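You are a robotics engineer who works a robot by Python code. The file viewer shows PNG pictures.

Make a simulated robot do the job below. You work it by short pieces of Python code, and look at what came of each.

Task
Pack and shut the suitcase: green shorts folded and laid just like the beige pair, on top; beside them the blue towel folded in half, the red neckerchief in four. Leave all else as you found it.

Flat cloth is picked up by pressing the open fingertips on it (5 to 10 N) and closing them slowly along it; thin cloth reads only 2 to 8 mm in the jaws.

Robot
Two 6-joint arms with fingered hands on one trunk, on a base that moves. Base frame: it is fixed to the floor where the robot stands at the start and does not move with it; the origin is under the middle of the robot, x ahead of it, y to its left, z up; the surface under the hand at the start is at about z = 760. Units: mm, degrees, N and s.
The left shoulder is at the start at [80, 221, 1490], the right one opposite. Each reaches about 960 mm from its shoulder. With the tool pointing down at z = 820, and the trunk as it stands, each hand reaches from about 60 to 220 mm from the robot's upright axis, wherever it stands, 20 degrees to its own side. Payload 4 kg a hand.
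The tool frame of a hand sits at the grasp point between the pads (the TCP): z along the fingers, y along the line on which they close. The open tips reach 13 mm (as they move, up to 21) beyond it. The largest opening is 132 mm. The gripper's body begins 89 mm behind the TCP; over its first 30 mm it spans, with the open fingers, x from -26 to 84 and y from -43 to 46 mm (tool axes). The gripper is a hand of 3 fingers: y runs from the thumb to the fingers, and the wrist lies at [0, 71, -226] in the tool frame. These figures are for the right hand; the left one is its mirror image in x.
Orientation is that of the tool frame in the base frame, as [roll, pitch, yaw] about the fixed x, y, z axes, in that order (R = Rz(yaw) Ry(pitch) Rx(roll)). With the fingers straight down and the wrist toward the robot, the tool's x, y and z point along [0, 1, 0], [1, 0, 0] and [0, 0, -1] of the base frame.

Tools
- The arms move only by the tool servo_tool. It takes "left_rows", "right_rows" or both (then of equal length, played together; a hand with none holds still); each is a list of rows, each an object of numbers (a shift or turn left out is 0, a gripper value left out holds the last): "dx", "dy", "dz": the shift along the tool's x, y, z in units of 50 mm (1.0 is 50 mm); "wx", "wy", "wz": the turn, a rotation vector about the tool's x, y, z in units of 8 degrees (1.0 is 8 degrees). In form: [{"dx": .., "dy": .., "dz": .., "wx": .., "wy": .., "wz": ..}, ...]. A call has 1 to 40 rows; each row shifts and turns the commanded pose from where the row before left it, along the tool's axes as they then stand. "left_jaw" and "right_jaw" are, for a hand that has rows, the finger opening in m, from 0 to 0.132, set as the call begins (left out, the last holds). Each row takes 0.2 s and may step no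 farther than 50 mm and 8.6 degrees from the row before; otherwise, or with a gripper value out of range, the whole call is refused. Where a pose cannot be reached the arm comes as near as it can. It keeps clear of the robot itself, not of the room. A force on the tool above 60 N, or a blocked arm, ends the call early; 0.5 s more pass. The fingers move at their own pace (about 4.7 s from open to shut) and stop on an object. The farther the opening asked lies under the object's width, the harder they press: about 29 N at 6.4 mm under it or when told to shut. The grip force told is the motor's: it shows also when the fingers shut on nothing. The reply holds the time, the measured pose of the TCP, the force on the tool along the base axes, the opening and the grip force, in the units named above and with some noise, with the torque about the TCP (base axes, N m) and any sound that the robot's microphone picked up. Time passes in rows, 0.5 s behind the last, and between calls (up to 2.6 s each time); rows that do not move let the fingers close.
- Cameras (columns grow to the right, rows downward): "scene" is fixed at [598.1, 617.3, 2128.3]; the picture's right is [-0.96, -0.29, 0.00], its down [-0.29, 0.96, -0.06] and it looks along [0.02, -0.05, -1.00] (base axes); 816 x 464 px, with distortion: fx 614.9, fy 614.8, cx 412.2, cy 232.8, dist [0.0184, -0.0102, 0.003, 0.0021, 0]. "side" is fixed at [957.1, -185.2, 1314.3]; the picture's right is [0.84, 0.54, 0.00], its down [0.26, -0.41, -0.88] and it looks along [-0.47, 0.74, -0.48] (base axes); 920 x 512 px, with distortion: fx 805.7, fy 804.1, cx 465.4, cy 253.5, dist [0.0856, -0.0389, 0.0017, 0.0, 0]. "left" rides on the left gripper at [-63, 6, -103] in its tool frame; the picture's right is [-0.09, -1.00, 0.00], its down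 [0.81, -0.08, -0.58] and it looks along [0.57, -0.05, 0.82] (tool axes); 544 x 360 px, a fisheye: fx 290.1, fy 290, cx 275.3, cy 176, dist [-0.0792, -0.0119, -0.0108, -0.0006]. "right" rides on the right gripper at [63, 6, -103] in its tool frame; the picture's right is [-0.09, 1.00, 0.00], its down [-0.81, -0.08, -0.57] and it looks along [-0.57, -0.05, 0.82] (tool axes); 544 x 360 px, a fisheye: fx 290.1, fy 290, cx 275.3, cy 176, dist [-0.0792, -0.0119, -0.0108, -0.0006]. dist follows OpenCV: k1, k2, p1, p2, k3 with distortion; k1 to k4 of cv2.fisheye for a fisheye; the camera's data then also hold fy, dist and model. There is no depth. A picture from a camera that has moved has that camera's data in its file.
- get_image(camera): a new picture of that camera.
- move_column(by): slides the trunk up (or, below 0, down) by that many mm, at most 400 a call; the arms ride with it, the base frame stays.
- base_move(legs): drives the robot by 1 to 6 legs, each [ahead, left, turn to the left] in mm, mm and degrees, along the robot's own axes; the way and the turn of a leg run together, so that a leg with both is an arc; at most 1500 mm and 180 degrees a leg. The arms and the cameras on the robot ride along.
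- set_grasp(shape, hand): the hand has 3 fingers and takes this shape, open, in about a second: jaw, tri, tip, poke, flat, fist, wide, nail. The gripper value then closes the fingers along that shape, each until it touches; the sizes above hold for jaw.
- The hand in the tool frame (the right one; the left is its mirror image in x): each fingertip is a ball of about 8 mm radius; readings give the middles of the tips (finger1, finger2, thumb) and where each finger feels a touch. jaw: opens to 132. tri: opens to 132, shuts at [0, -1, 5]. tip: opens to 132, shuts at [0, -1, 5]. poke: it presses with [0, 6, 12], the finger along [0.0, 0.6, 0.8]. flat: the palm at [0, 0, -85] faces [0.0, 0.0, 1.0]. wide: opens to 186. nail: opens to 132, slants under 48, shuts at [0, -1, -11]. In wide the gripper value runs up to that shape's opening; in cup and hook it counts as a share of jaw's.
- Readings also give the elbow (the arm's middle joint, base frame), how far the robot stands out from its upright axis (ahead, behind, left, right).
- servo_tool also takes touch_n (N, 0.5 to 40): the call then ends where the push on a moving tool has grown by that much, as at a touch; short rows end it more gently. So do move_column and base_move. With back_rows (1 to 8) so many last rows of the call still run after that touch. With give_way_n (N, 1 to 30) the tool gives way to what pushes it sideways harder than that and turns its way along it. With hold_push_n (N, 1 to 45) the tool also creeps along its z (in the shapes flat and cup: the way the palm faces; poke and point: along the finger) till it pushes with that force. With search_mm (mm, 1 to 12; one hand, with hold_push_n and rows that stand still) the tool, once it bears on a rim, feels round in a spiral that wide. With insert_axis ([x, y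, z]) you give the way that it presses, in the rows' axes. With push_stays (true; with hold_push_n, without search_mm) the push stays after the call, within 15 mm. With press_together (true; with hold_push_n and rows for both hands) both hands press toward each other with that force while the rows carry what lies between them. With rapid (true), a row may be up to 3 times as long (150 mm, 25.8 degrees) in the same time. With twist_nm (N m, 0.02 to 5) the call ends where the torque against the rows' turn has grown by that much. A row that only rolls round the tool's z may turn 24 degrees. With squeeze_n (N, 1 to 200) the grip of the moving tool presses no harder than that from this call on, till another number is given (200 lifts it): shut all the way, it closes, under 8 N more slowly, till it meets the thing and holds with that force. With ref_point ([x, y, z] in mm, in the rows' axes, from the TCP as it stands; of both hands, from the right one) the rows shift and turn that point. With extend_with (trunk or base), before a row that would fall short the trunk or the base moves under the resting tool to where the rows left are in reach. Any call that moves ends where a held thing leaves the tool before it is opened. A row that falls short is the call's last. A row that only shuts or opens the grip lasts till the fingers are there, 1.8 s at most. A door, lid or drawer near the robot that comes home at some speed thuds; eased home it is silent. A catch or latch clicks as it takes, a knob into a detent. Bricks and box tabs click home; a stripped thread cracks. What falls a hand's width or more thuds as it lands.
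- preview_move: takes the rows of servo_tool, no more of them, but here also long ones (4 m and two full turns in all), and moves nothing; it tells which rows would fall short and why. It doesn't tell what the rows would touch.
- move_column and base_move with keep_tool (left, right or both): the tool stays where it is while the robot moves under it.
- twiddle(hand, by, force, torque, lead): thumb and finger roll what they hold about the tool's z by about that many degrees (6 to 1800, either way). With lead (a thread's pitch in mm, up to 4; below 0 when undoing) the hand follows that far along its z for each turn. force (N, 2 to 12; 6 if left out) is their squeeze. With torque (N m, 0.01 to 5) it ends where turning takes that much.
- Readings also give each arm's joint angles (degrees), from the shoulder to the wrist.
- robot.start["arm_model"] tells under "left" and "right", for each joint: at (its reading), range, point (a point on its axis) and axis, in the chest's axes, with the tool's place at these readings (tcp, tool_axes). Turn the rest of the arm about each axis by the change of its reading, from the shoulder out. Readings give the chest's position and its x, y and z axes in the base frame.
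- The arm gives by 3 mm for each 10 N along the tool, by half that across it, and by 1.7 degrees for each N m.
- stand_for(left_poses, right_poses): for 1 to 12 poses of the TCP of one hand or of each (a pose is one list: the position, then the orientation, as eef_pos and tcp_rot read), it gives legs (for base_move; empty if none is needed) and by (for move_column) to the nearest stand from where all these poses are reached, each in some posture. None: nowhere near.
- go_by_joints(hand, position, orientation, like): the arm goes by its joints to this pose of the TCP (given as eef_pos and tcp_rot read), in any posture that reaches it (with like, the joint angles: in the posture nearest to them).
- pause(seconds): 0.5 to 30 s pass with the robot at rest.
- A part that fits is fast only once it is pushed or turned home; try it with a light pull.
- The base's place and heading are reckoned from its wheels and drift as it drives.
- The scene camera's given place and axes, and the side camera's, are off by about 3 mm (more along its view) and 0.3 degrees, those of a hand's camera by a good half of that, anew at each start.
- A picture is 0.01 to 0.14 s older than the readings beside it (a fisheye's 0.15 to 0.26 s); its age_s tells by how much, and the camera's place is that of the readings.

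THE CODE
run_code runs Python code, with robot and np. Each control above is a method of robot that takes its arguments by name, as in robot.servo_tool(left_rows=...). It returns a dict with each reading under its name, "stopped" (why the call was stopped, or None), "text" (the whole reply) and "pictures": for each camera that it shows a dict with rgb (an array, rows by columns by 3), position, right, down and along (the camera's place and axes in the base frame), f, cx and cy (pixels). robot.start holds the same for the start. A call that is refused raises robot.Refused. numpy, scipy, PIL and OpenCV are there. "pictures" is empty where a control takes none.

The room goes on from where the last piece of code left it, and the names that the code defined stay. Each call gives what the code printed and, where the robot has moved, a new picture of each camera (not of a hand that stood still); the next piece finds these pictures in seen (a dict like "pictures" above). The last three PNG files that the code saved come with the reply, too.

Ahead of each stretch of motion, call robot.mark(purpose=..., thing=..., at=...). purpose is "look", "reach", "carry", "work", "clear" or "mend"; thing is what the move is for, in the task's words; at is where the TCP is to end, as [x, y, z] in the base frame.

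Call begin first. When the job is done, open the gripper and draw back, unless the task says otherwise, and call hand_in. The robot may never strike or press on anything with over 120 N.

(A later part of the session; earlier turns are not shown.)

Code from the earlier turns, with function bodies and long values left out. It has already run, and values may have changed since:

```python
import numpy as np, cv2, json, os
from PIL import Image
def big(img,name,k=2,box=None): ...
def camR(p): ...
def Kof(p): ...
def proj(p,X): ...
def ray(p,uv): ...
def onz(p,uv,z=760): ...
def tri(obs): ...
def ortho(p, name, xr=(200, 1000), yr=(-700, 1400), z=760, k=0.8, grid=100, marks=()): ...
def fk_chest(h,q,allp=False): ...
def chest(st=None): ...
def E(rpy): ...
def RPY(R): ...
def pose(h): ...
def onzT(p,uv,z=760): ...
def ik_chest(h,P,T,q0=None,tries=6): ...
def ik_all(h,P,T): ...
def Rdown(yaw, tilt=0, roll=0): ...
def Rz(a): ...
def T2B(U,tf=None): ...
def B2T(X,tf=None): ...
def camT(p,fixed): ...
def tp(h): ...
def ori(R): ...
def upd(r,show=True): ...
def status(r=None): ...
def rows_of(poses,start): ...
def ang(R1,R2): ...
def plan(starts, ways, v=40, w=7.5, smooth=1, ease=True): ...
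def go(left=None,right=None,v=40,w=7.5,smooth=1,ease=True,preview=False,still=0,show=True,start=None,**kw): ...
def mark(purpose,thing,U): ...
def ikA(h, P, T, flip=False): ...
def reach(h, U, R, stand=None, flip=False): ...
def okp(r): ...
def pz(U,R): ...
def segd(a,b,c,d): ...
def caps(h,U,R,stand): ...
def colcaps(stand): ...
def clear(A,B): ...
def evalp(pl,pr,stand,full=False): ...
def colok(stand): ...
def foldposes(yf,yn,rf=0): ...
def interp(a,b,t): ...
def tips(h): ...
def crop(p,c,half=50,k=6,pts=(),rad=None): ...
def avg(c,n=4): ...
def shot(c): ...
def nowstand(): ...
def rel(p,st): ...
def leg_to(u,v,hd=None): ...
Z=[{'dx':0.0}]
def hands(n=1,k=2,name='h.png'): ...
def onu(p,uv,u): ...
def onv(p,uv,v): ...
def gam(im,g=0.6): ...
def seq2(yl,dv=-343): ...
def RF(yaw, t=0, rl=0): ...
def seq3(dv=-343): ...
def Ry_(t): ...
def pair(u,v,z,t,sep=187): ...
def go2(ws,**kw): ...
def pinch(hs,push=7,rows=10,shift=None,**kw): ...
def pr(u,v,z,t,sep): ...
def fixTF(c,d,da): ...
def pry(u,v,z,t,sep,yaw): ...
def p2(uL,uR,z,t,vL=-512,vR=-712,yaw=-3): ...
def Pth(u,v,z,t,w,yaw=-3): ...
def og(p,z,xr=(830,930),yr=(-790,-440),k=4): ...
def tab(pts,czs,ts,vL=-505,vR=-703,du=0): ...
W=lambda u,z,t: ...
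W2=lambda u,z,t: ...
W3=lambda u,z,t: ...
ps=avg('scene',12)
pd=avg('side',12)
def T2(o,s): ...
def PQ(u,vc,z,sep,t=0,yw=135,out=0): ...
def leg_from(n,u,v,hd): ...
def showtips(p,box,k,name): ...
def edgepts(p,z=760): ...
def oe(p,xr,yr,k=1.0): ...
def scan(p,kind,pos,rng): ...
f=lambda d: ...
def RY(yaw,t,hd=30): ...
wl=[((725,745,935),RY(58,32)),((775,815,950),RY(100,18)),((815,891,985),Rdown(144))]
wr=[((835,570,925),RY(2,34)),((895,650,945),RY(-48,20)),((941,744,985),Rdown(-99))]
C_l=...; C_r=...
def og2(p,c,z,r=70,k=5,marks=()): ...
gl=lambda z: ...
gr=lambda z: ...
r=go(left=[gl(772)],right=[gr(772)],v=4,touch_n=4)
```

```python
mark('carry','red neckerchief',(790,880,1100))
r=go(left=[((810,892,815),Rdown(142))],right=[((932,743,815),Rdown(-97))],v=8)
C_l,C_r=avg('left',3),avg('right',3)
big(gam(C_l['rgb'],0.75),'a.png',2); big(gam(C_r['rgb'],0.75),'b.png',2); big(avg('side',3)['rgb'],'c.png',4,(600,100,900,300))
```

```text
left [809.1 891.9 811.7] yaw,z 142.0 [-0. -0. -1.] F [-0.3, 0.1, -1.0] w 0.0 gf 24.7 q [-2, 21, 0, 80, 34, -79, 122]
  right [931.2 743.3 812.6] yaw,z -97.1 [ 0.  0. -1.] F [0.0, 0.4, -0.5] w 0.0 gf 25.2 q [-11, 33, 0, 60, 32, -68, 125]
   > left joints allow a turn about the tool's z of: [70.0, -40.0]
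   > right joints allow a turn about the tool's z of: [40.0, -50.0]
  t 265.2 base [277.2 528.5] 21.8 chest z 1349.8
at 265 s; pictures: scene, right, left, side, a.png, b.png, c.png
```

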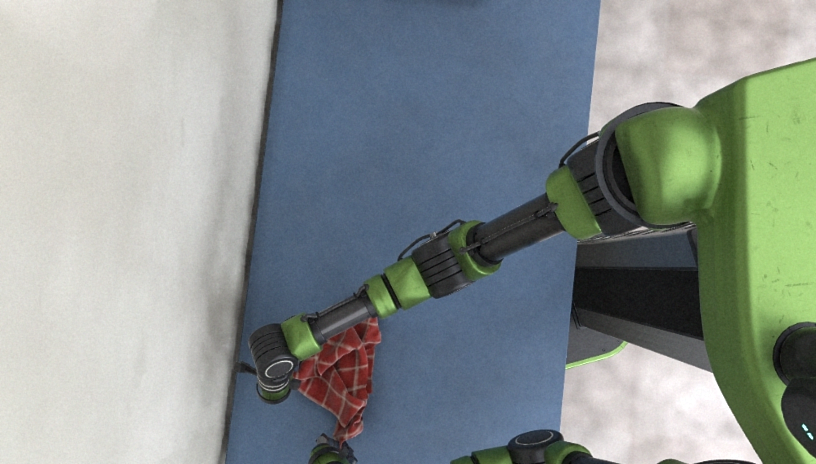

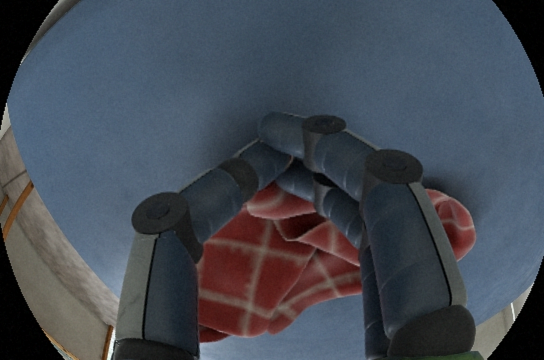

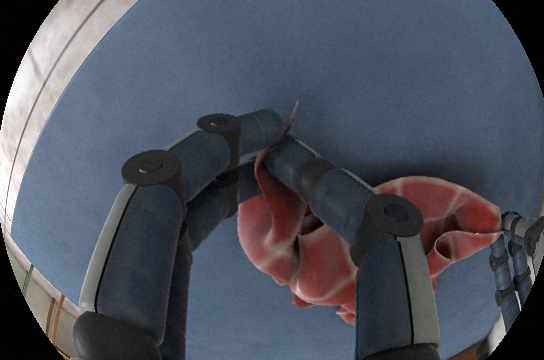

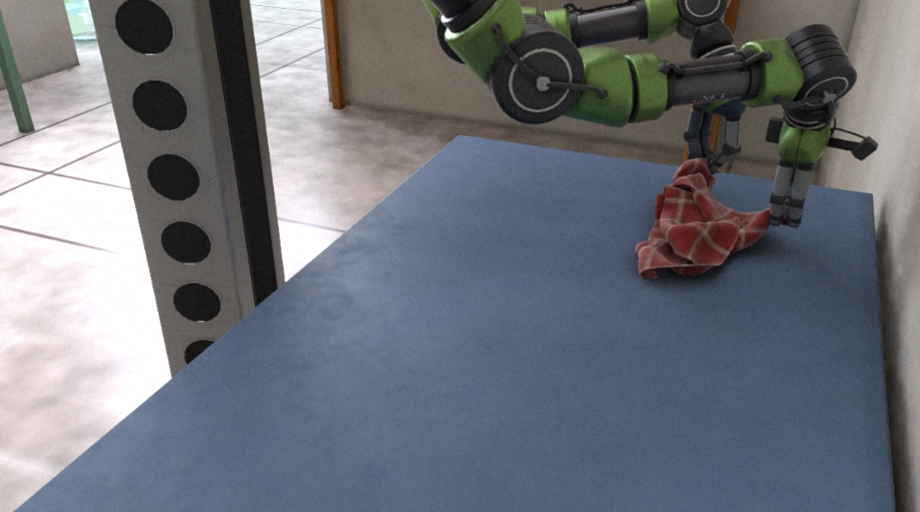

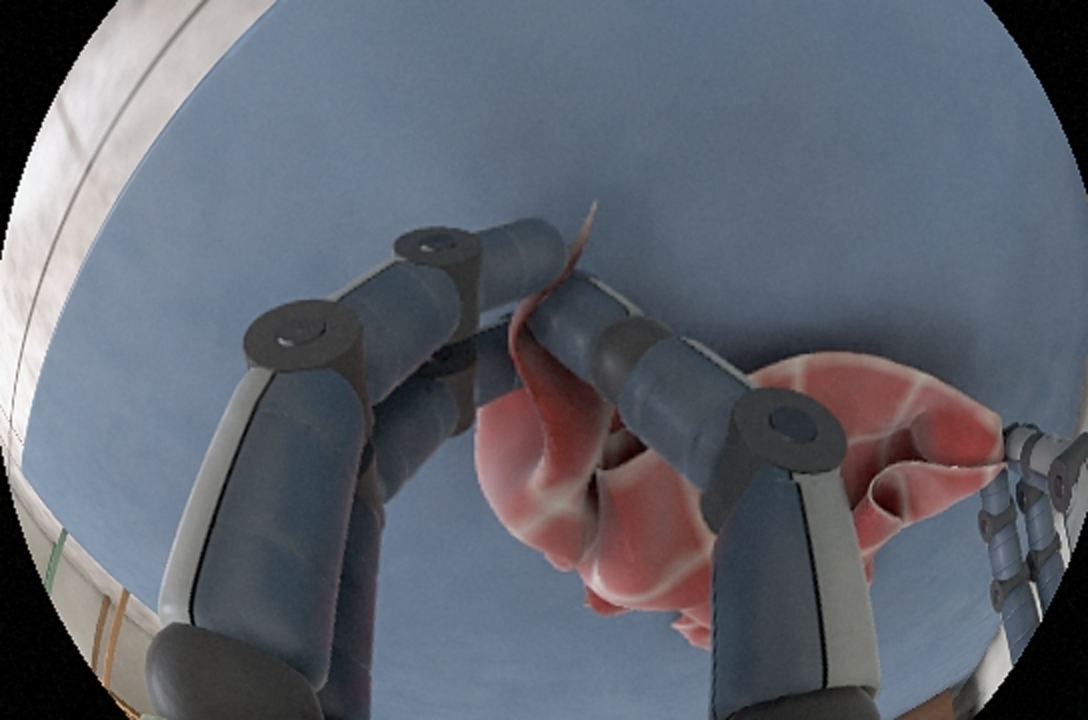

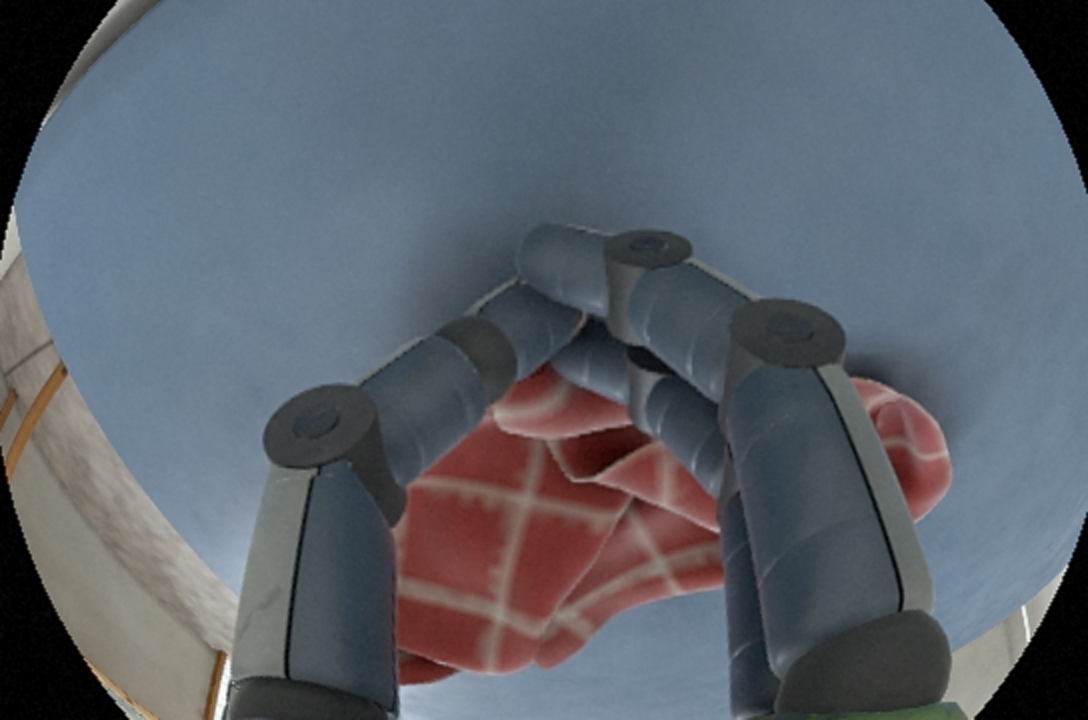

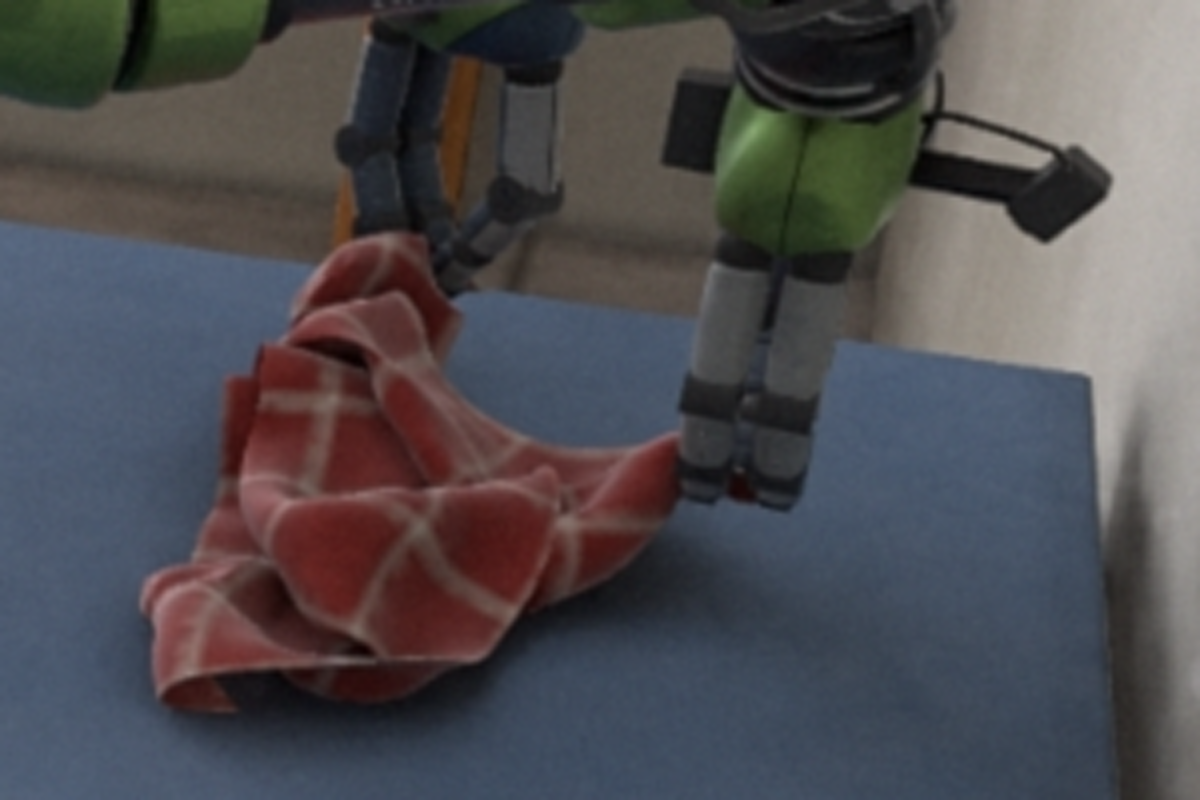

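```python
upd(robot.move_column(by=215),False)
n=nowstand()
def PQb(x,y,z,sep,t=0,ywL=135,ywR=-135,n=None):
    n=n or nowstand(); C=Rz(n[2]); o=np.array([n[0],n[1],0.])
    return (o+C@np.array([x,y+sep/2,z]),C@RF(ywL,t)),(o+C@np.array([x,y-sep/2,z]),C@RF(ywR,t))
ws=[PQb(560,0,1140,265,5)]
r=go2(ws,preview=True)
if okp(r):
    r=go2(ws,v=22,still=3)
    C_l,C_r=avg('left',2),avg('right',2)
    big(gam(C_l['rgb'],0.75),'a.png',2); big(gam(C_r['rgb'],0.75),'b.png',2); big(avg('side',2)['rgb'],'c.png',3,(520,0,880,300))
```

```text
6 rows: every row is in reach
left fingertips at the last pose, as now bent (base frame): [[554.0, 1023.0, 1135.0], [550.0, 999.0, 1134.0], [561.0, 1009.0, 1136.0]]
right fingertips at the last pose, as now bent (base frame): [[716.0, 787.0, 1138.0], [691.0, 788.0, 1135.0], [705.0, 794.0, 1138.0]]
  left [ 747.6  859.1 1140.7] yaw,z 156.3 [ 0.08  0.03 -1.  ] F [0.2, 0.8, -1.5] w 0.0 gf 24.6 q [-5, 10, 0, 113, 24, -87, 145]
  right [ 846.4  612.9 1141.9] yaw,z -113.0 [ 0.08  0.02 -1.  ] F [0.1, 0.7, -1.0] w 0.0 gf 24.5 q [-6, 11, 0, 114, 24, -87, 146]
   > left joints allow a turn about the tool's z of: [50.0, -20.0]
   > right joints allow a turn about the tool's z of: [20.0, -50.0]
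  t 271.2 base [277.2 528.5] 21.8 chest z 1564.9
at 273 s; pictures: scene, right, left, side, a.png, b.png, c.png
```

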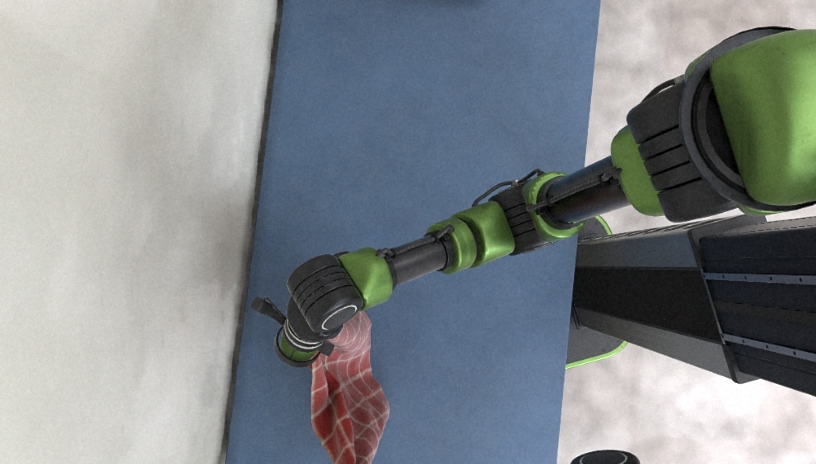

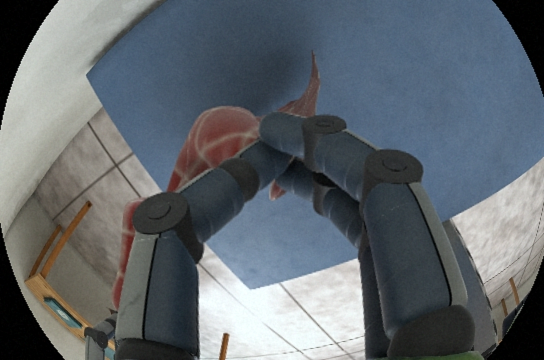

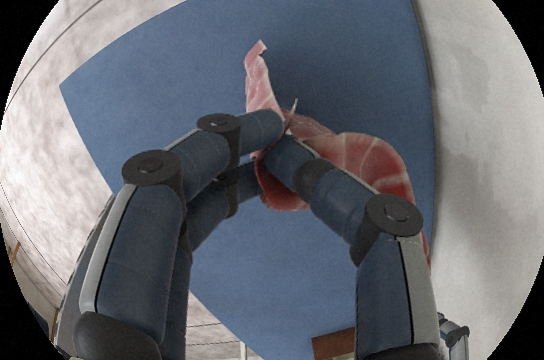

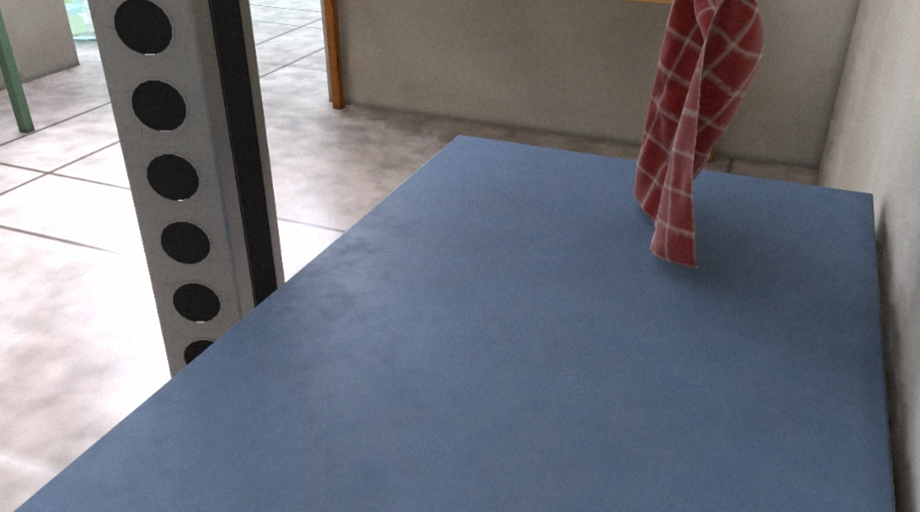

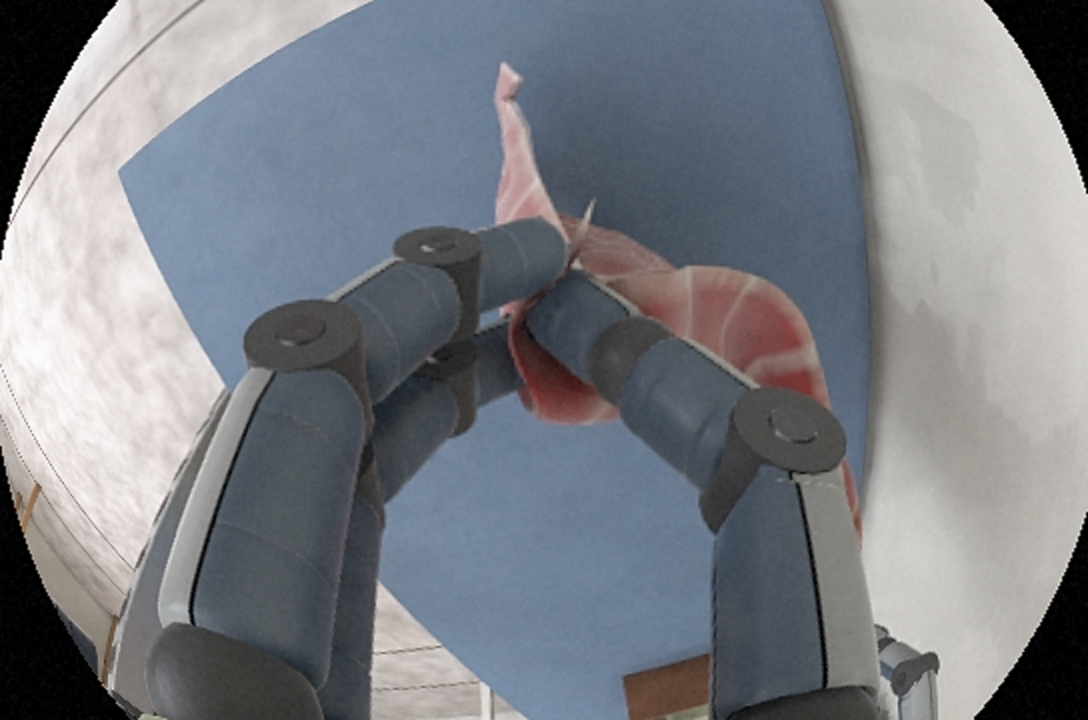

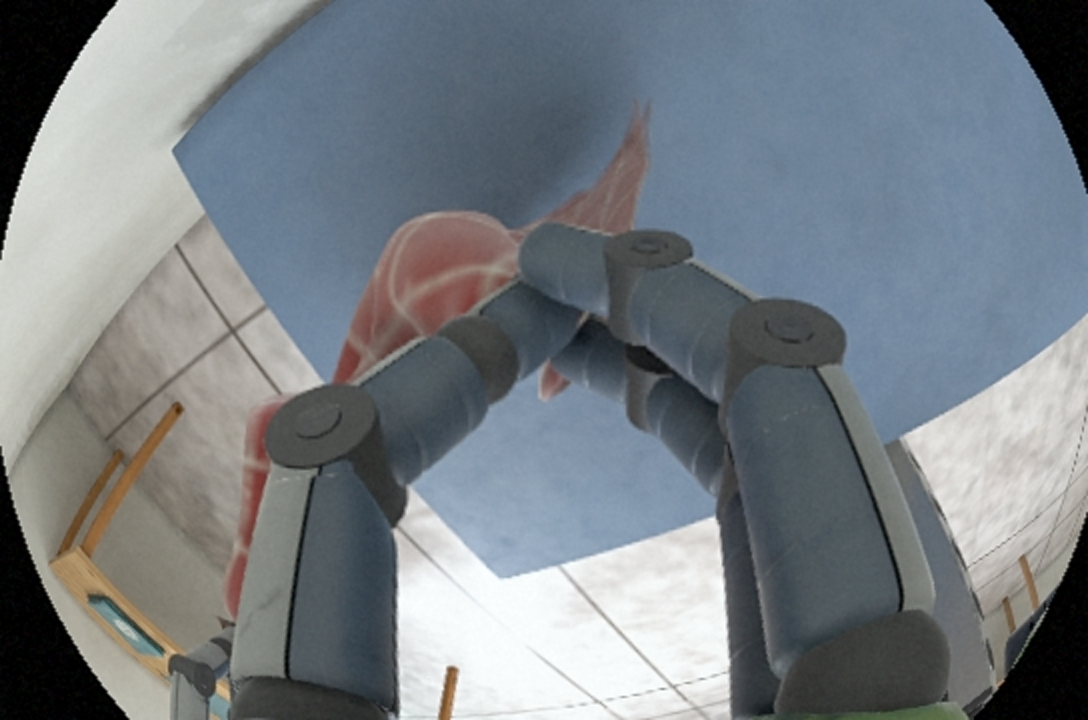

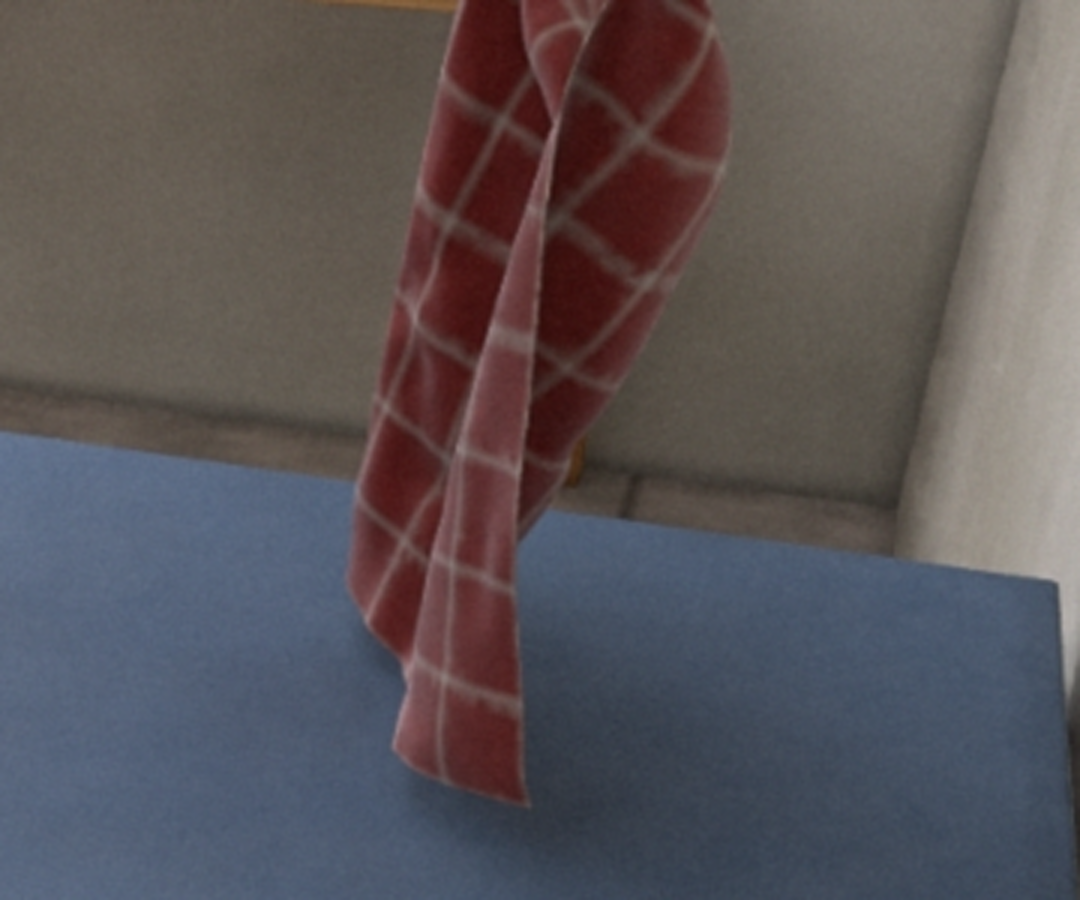

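```python
C_l,C_r,pd2,ps2=avg('left',3),avg('right',3),avg('side',3),avg('scene',3)
Image.fromarray(np.hstack([cv2.resize(gam(C_r['rgb'],.75)[20:220,200:380],None,fx=3,fy=3,interpolation=cv2.INTER_CUBIC),cv2.resize(gam(C_l['rgb'],.75)[10:210,200:380],None,fx=3,fy=3,interpolation=cv2.INTER_CUBIC),cv2.resize(gam(pd2['rgb'],.75)[100:300,600:780],None,fx=3,fy=3,interpolation=cv2.INTER_CUBIC)])).save('a.png')
big(gam(ps2['rgb'],.8),'b.png',5,(270,290,430,464))
print(tri([(pd2,[(696,268)]),(C_r,[(321,51)])]))
```

```text
(array([834.8, 567.2, 803.9]), [3.9, 3.9])
at 274 s; pictures: a.png, b.png
```

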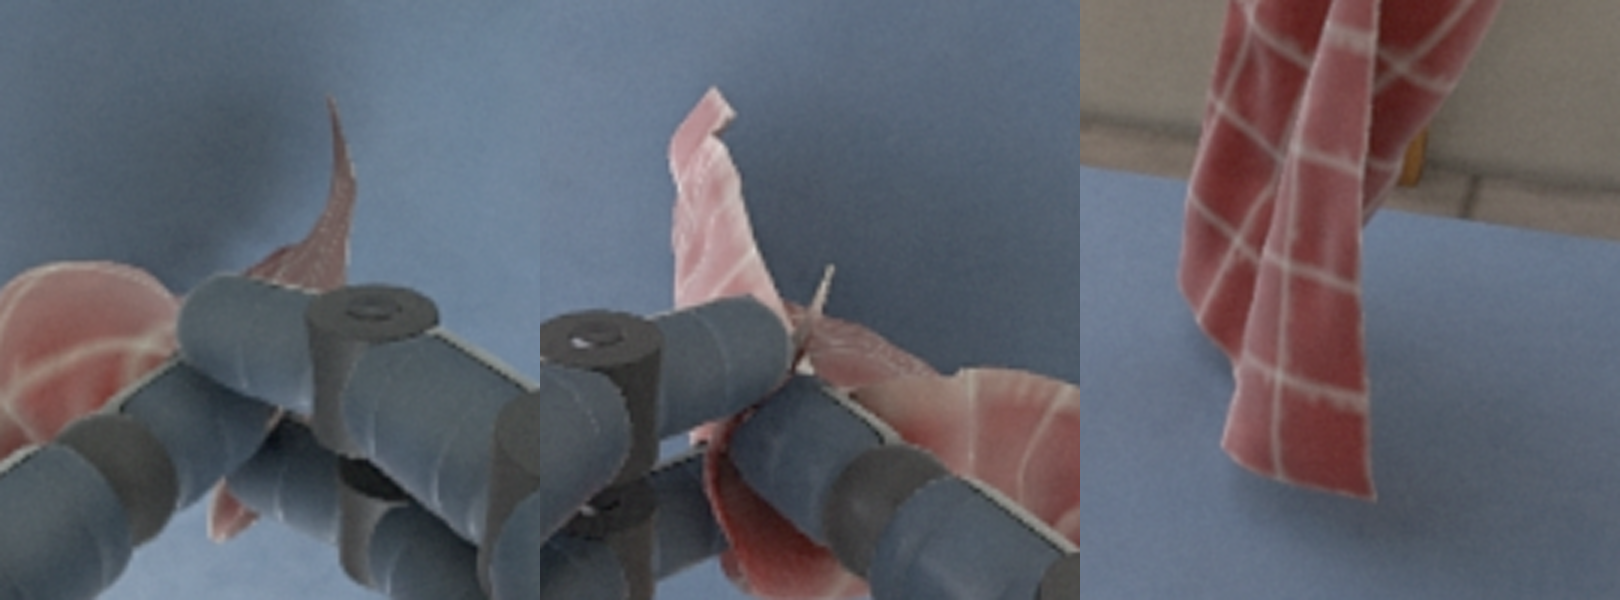

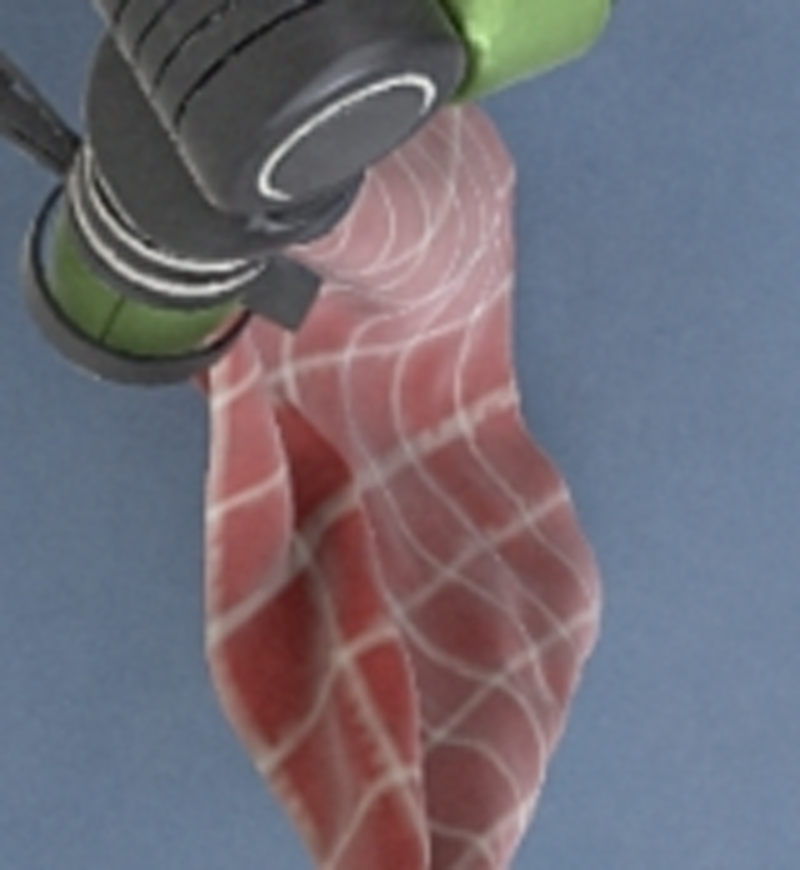

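```python
for ub in (200,230,260):
  for cz in (1500,1565):
    s=(ub,380,0,cz)
    print(ub,cz,[tuple(int(x) for x in evalp(*PQ(u,380,z,330,0),s)) for (u,z) in ((830,1130),(720,1010),(570,870),(680,900),(810,779))])
print('second pinch / case')
for cz in (1450,1500,1565):
    print(cz,[reach('right',(730,380,z),Rdown(-90),(230,380,0,cz))[0] for z in (778,960)],
      [[reach('right',(700,v,z),Rdown(-90,t),(ub,vb,0,cz))[0] for v,z,t in ((-750,1060,35),(-750,940,45),(-680,860,50),(-590,795,55))] for ub,vb in ((230,-465),(230,-350),(150,-465))])
```

```text
200 1500 [(20, 214), (31, 174), (36, 59), (39, 128), (21, 214)]
200 1565 [(28, 214), (36, 162), (47, 66), (46, 133), (-99, -99)]
230 1500 [(18, 214), (30, 150), (33, 47), (39, 106), (32, 214)]
230 1565 [(26, 214), (36, 139), (42, 53), (45, 110), (-99, -99)]
260 1500 [(16, 214), (27, 127), (31, 39), (37, 86), (40, 209)]
260 1565 [(25, 214), (36, 116), (38, 43), (45, 90), (15, 214)]
second pinch / case
1450 [44.2, 20.1] [[-15.5, 6.3, 19.1, 30.7], [-16.2, 7.8, 21.2, 31.0], [-10.4, 9.9, 23.8, 10.5]]
1500 [32.9, 26.4] [[-7.2, 14.5, 27.7, 20.9], [-8.1, 16.0, 29.7, 36.0], [-2.9, 18.0, 33.2, -99]]
1565 [-8.9, 34.9] [[3.5, 25.3, 39.0, -99], [2.5, 26.9, 41.6, 3.7], [7.0, 29.2, 12.3, -99]]
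at 274 s; pictures: none, as the robot has not moved
```

```python
mark('carry','red neckerchief',(820,545,1135))
upd(robot.base_move(legs=[leg_to(255,380,0)]),False)
n=nowstand(); print(n)
r=go2([PQ(820,380,1137,305,0)],v=12,show=False)
r=go2([PQ(820,380,1137,345,0)],v=3,ease=False,touch_n=3,still=0)
C_l,C_r,pd2,ps2=avg('left',2),avg('right',2),avg('side',2),avg('scene',2)
big(gam(ps2['rgb'],.8),'b.png',3,(220,20,520,340)); big(gam(pd2['rgb'],.8),'c.png',2,(500,0,900,450))
```

```text
(np.float64(254.9629647450454), np.float64(379.2373996282572), 0.1999999999999993, 1564.9)
  left [ 820.8  552.1 1137.8] yaw,z 134.7 [ 0.    0.01 -1.  ] F [0.3, -0.8, -0.3] w 0.0 gf 25.3 q [0, 14, 0, 109, 27, -92, 143]
  right [ 819.7  207.7 1136.7] yaw,z -134.9 [ 0. -0. -1.] F [-0.6, 0.6, -0.5] w 0.0 gf 25.0 q [0, 13, 0, 110, 27, -92, 143]
   > left joints allow a turn about the tool's z of: [40.0, -30.0]
   > right joints allow a turn about the tool's z of: [30.0, -40.0]
  t 280.1 base [253.5 377. ] 0.7 chest z 1564.9
at 281 s; pictures: scene, right, left, side, b.png, c.png
```

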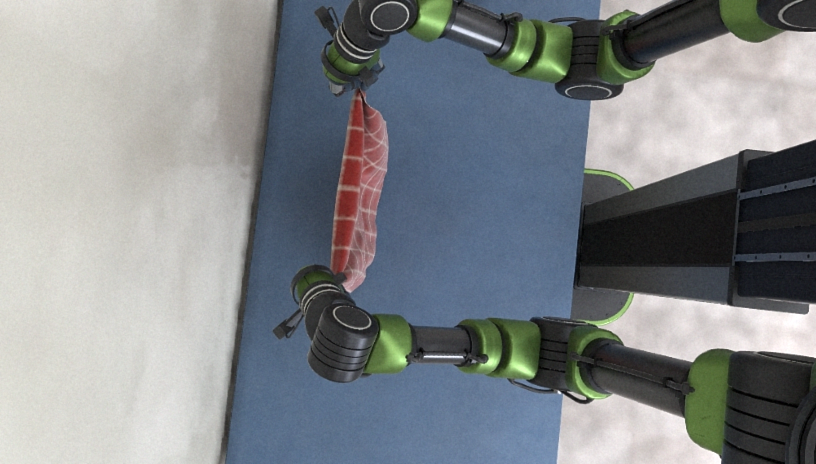

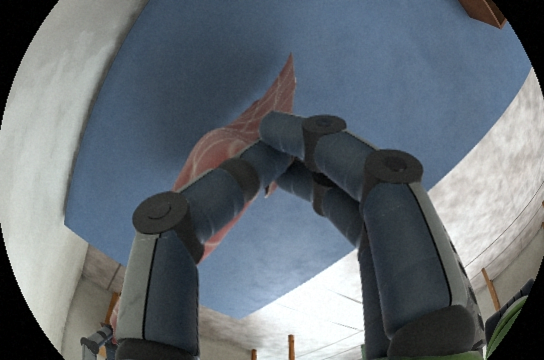

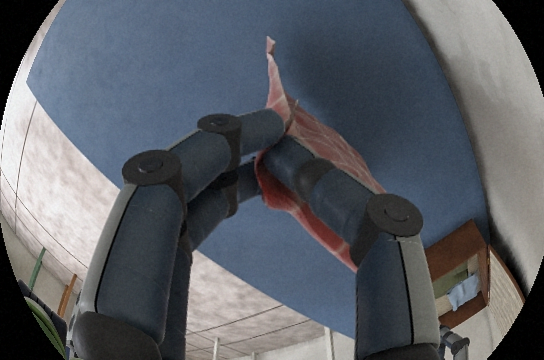

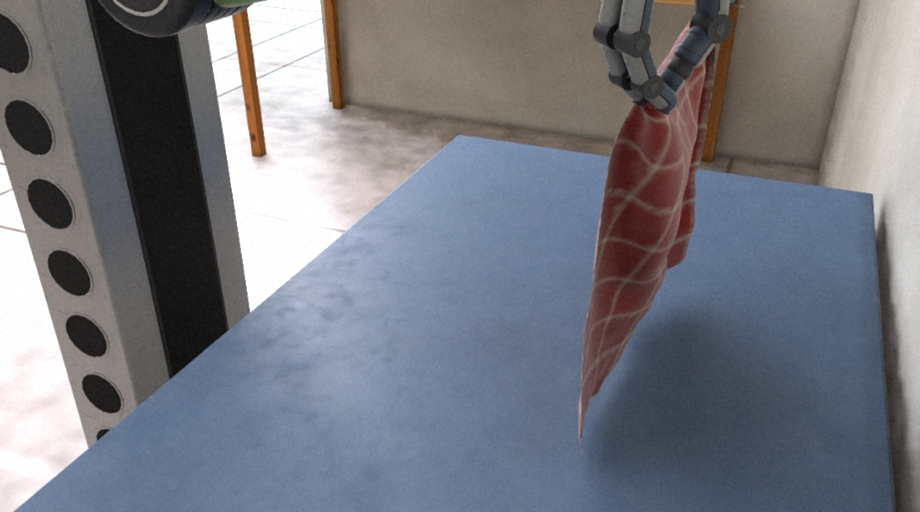

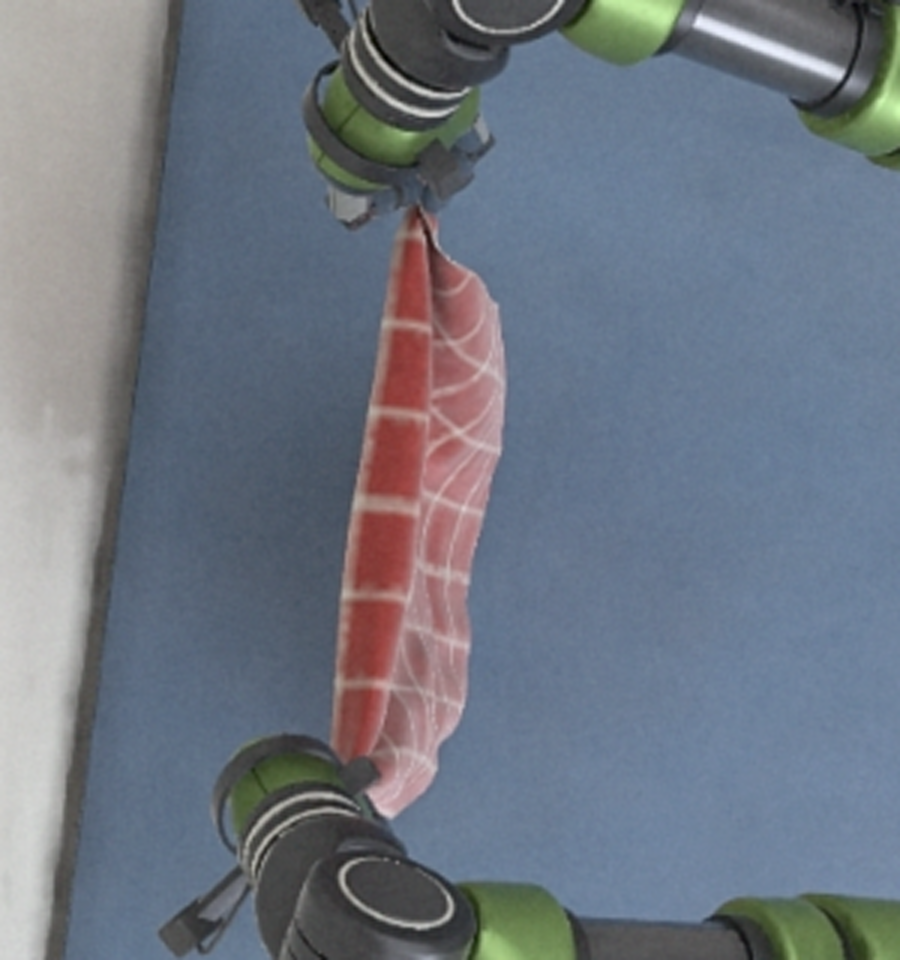

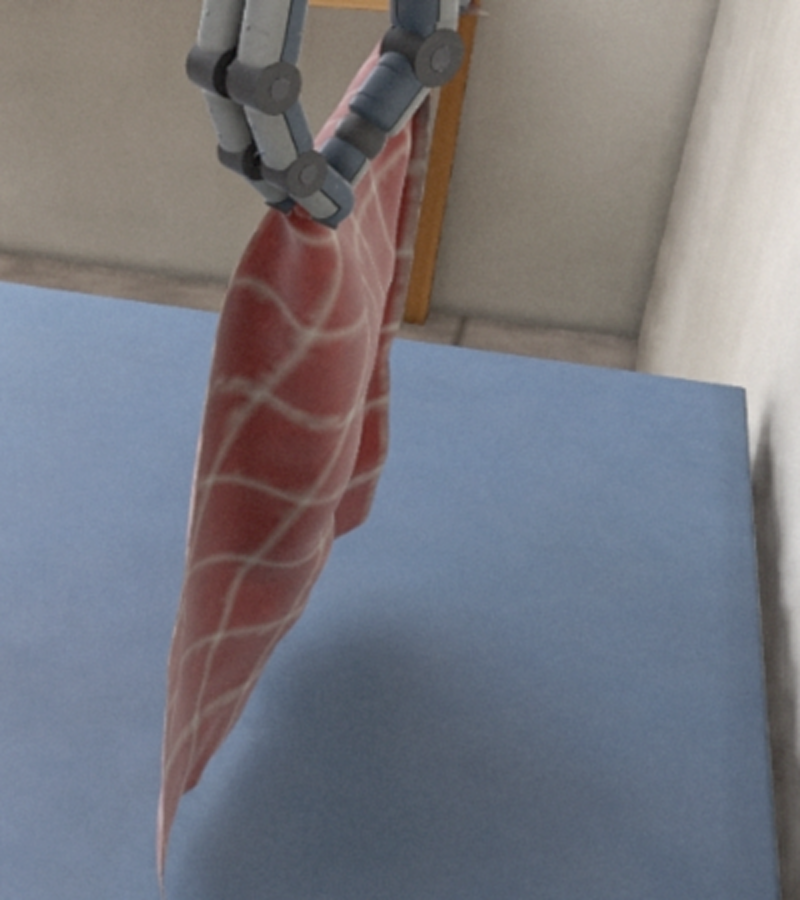

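```python
r=go2([PQ(820,380,1137,366,0)],v=2,ease=False,touch_n=3,still=2)
C_l,C_r,pd2,ps2=avg('left',2),avg('right',2),avg('side',2),avg('scene',2)
big(gam(ps2['rgb'],.8),'b.png',3,(220,20,520,340)); big(gam(pd2['rgb'],.8),'c.png',2,(500,0,900,480))
```

```text
STOPPED: stopped in row 6 (right hand): the force on the tool changed by as much as was asked; the commanded pose now lies on the row's line, as far along as the tool got
  left [ 820.5  557.2 1137.8] yaw,z 134.9 [-0. -0. -1.] F [0.8, -2.5, -0.9] w 0.0 gf 25.2 q [1, 14, 0, 109, 28, -92, 143]
  right [ 819.6  202.6 1136.6] yaw,z -135.2 [-0.  0. -1.] F [-0.1, 2.4, -0.9] w 0.0 gf 24.8 q [1, 13, 0, 110, 27, -92, 143]
   > left joints allow a turn about the tool's z of: [40.0, -30.0]
   > right joints allow a turn about the tool's z of: [30.0, -40.0]
   > stopped in row 6 (right hand): the force on the tool changed by as much as was asked; the commanded pose now lies on the row's line, as far along as the tool got
  t 282.4 base [253.5 377. ] 0.7 chest z 1564.9
at 283 s; pictures: scene, right, left, side, b.png, c.png
```

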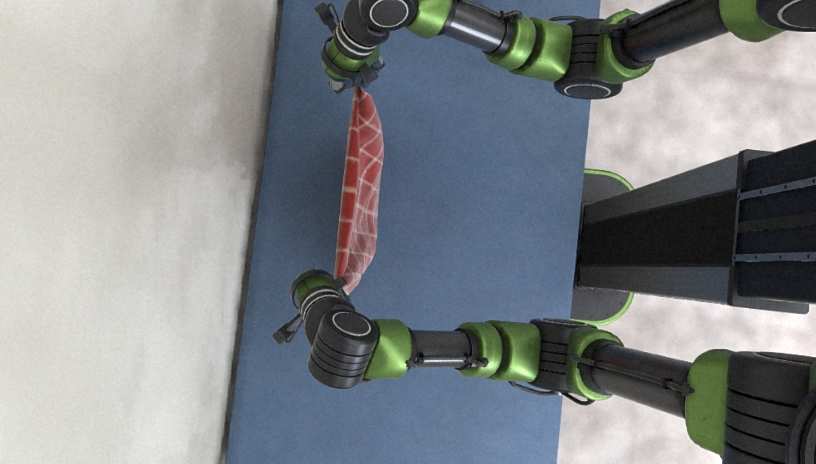

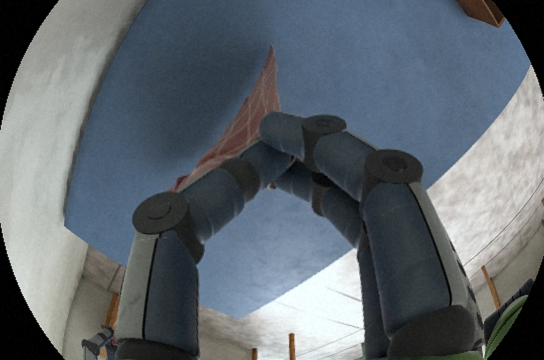

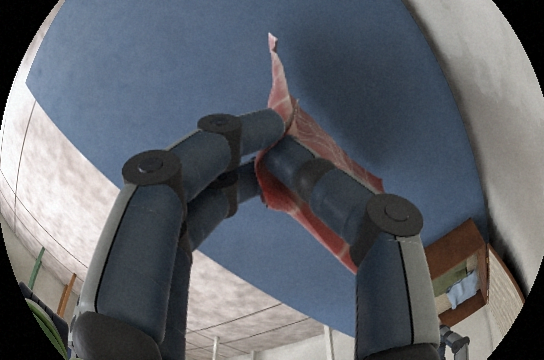

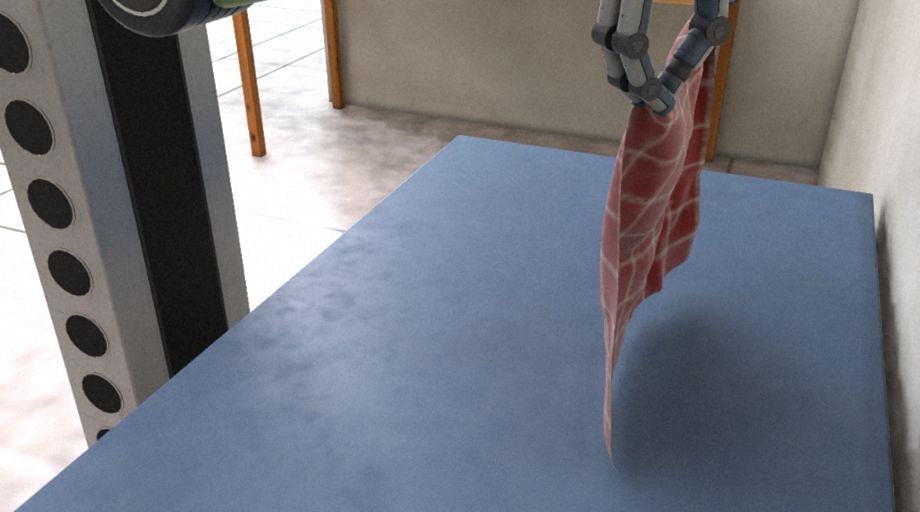

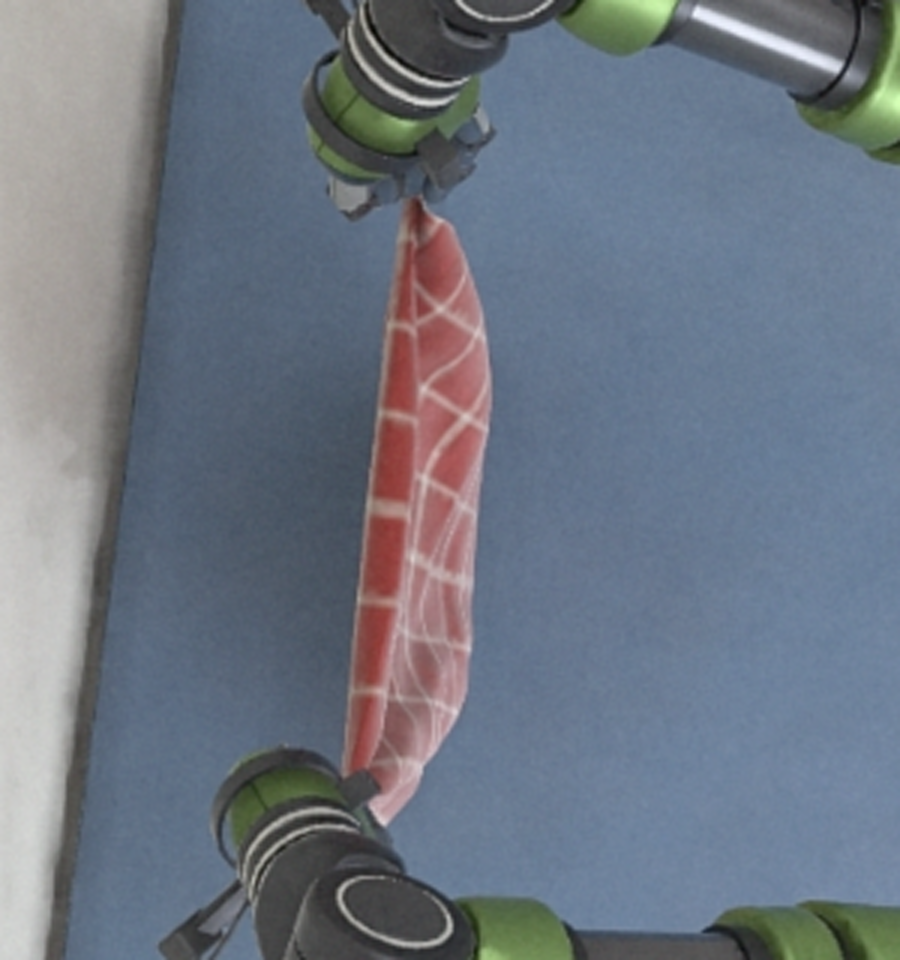

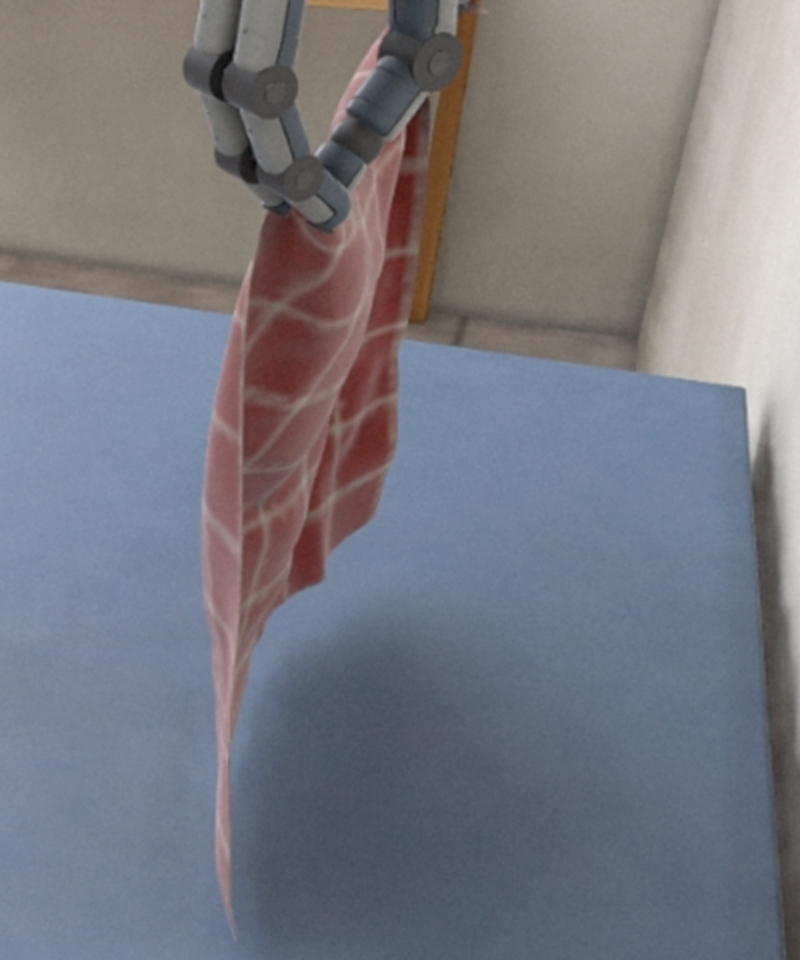

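```python
mark('work','red neckerchief',(550,555,865))
Q=lambda u,z,sep=349:PQ(u,380,z,sep,0)
ws=[Q(828,1122),Q(815,1100),Q(765,1058),Q(690,990),Q(612,920),Q(550,866)]
r=go2(ws,preview=True)
if okp(r):
    r=go2(ws,v=20,still=1)
    ps2,pd2=avg('scene',3),avg('side',3)
    ortho(ps2,'a.png',(480,900),(130,630),762,2.2,50); big(gam(pd2['rgb'],.8),'c.png',2,(200,100,800,500))
```

```text
11 rows: every row is in reach
left fingertips at the last pose, as now bent (base frame): [[429.0, 684.0, 859.0], [416.0, 663.0, 859.0], [430.0, 669.0, 860.0]]
right fingertips at the last pose, as now bent (base frame): [[508.0, 322.0, 861.0], [486.0, 332.0, 860.0], [500.0, 332.0, 862.0]]
  left [549.7 554.6 865.9] yaw,z 135.4 [-0.  0. -1.] F [0.2, -0.8, -0.5] w 0.0 gf 24.9 q [1, -30, 0, 104, 36, -50, 116]
  right [549.6 204.9 866.4] yaw,z -135.2 [ 0. -0. -1.] F [0.0, 0.6, 0.1] w 0.0 gf 25.1 q [1, -30, 0, 104, 37, -50, 116]
   > left joints allow a turn about the tool's z of: [110.0, -20.0]
   > right joints allow a turn about the tool's z of: [30.0, -110.0]
  t 288.7 base [253.5 377. ] 0.7 chest z 1564.9
at 289 s; pictures: scene, right, left, side, a.png, c.png
```

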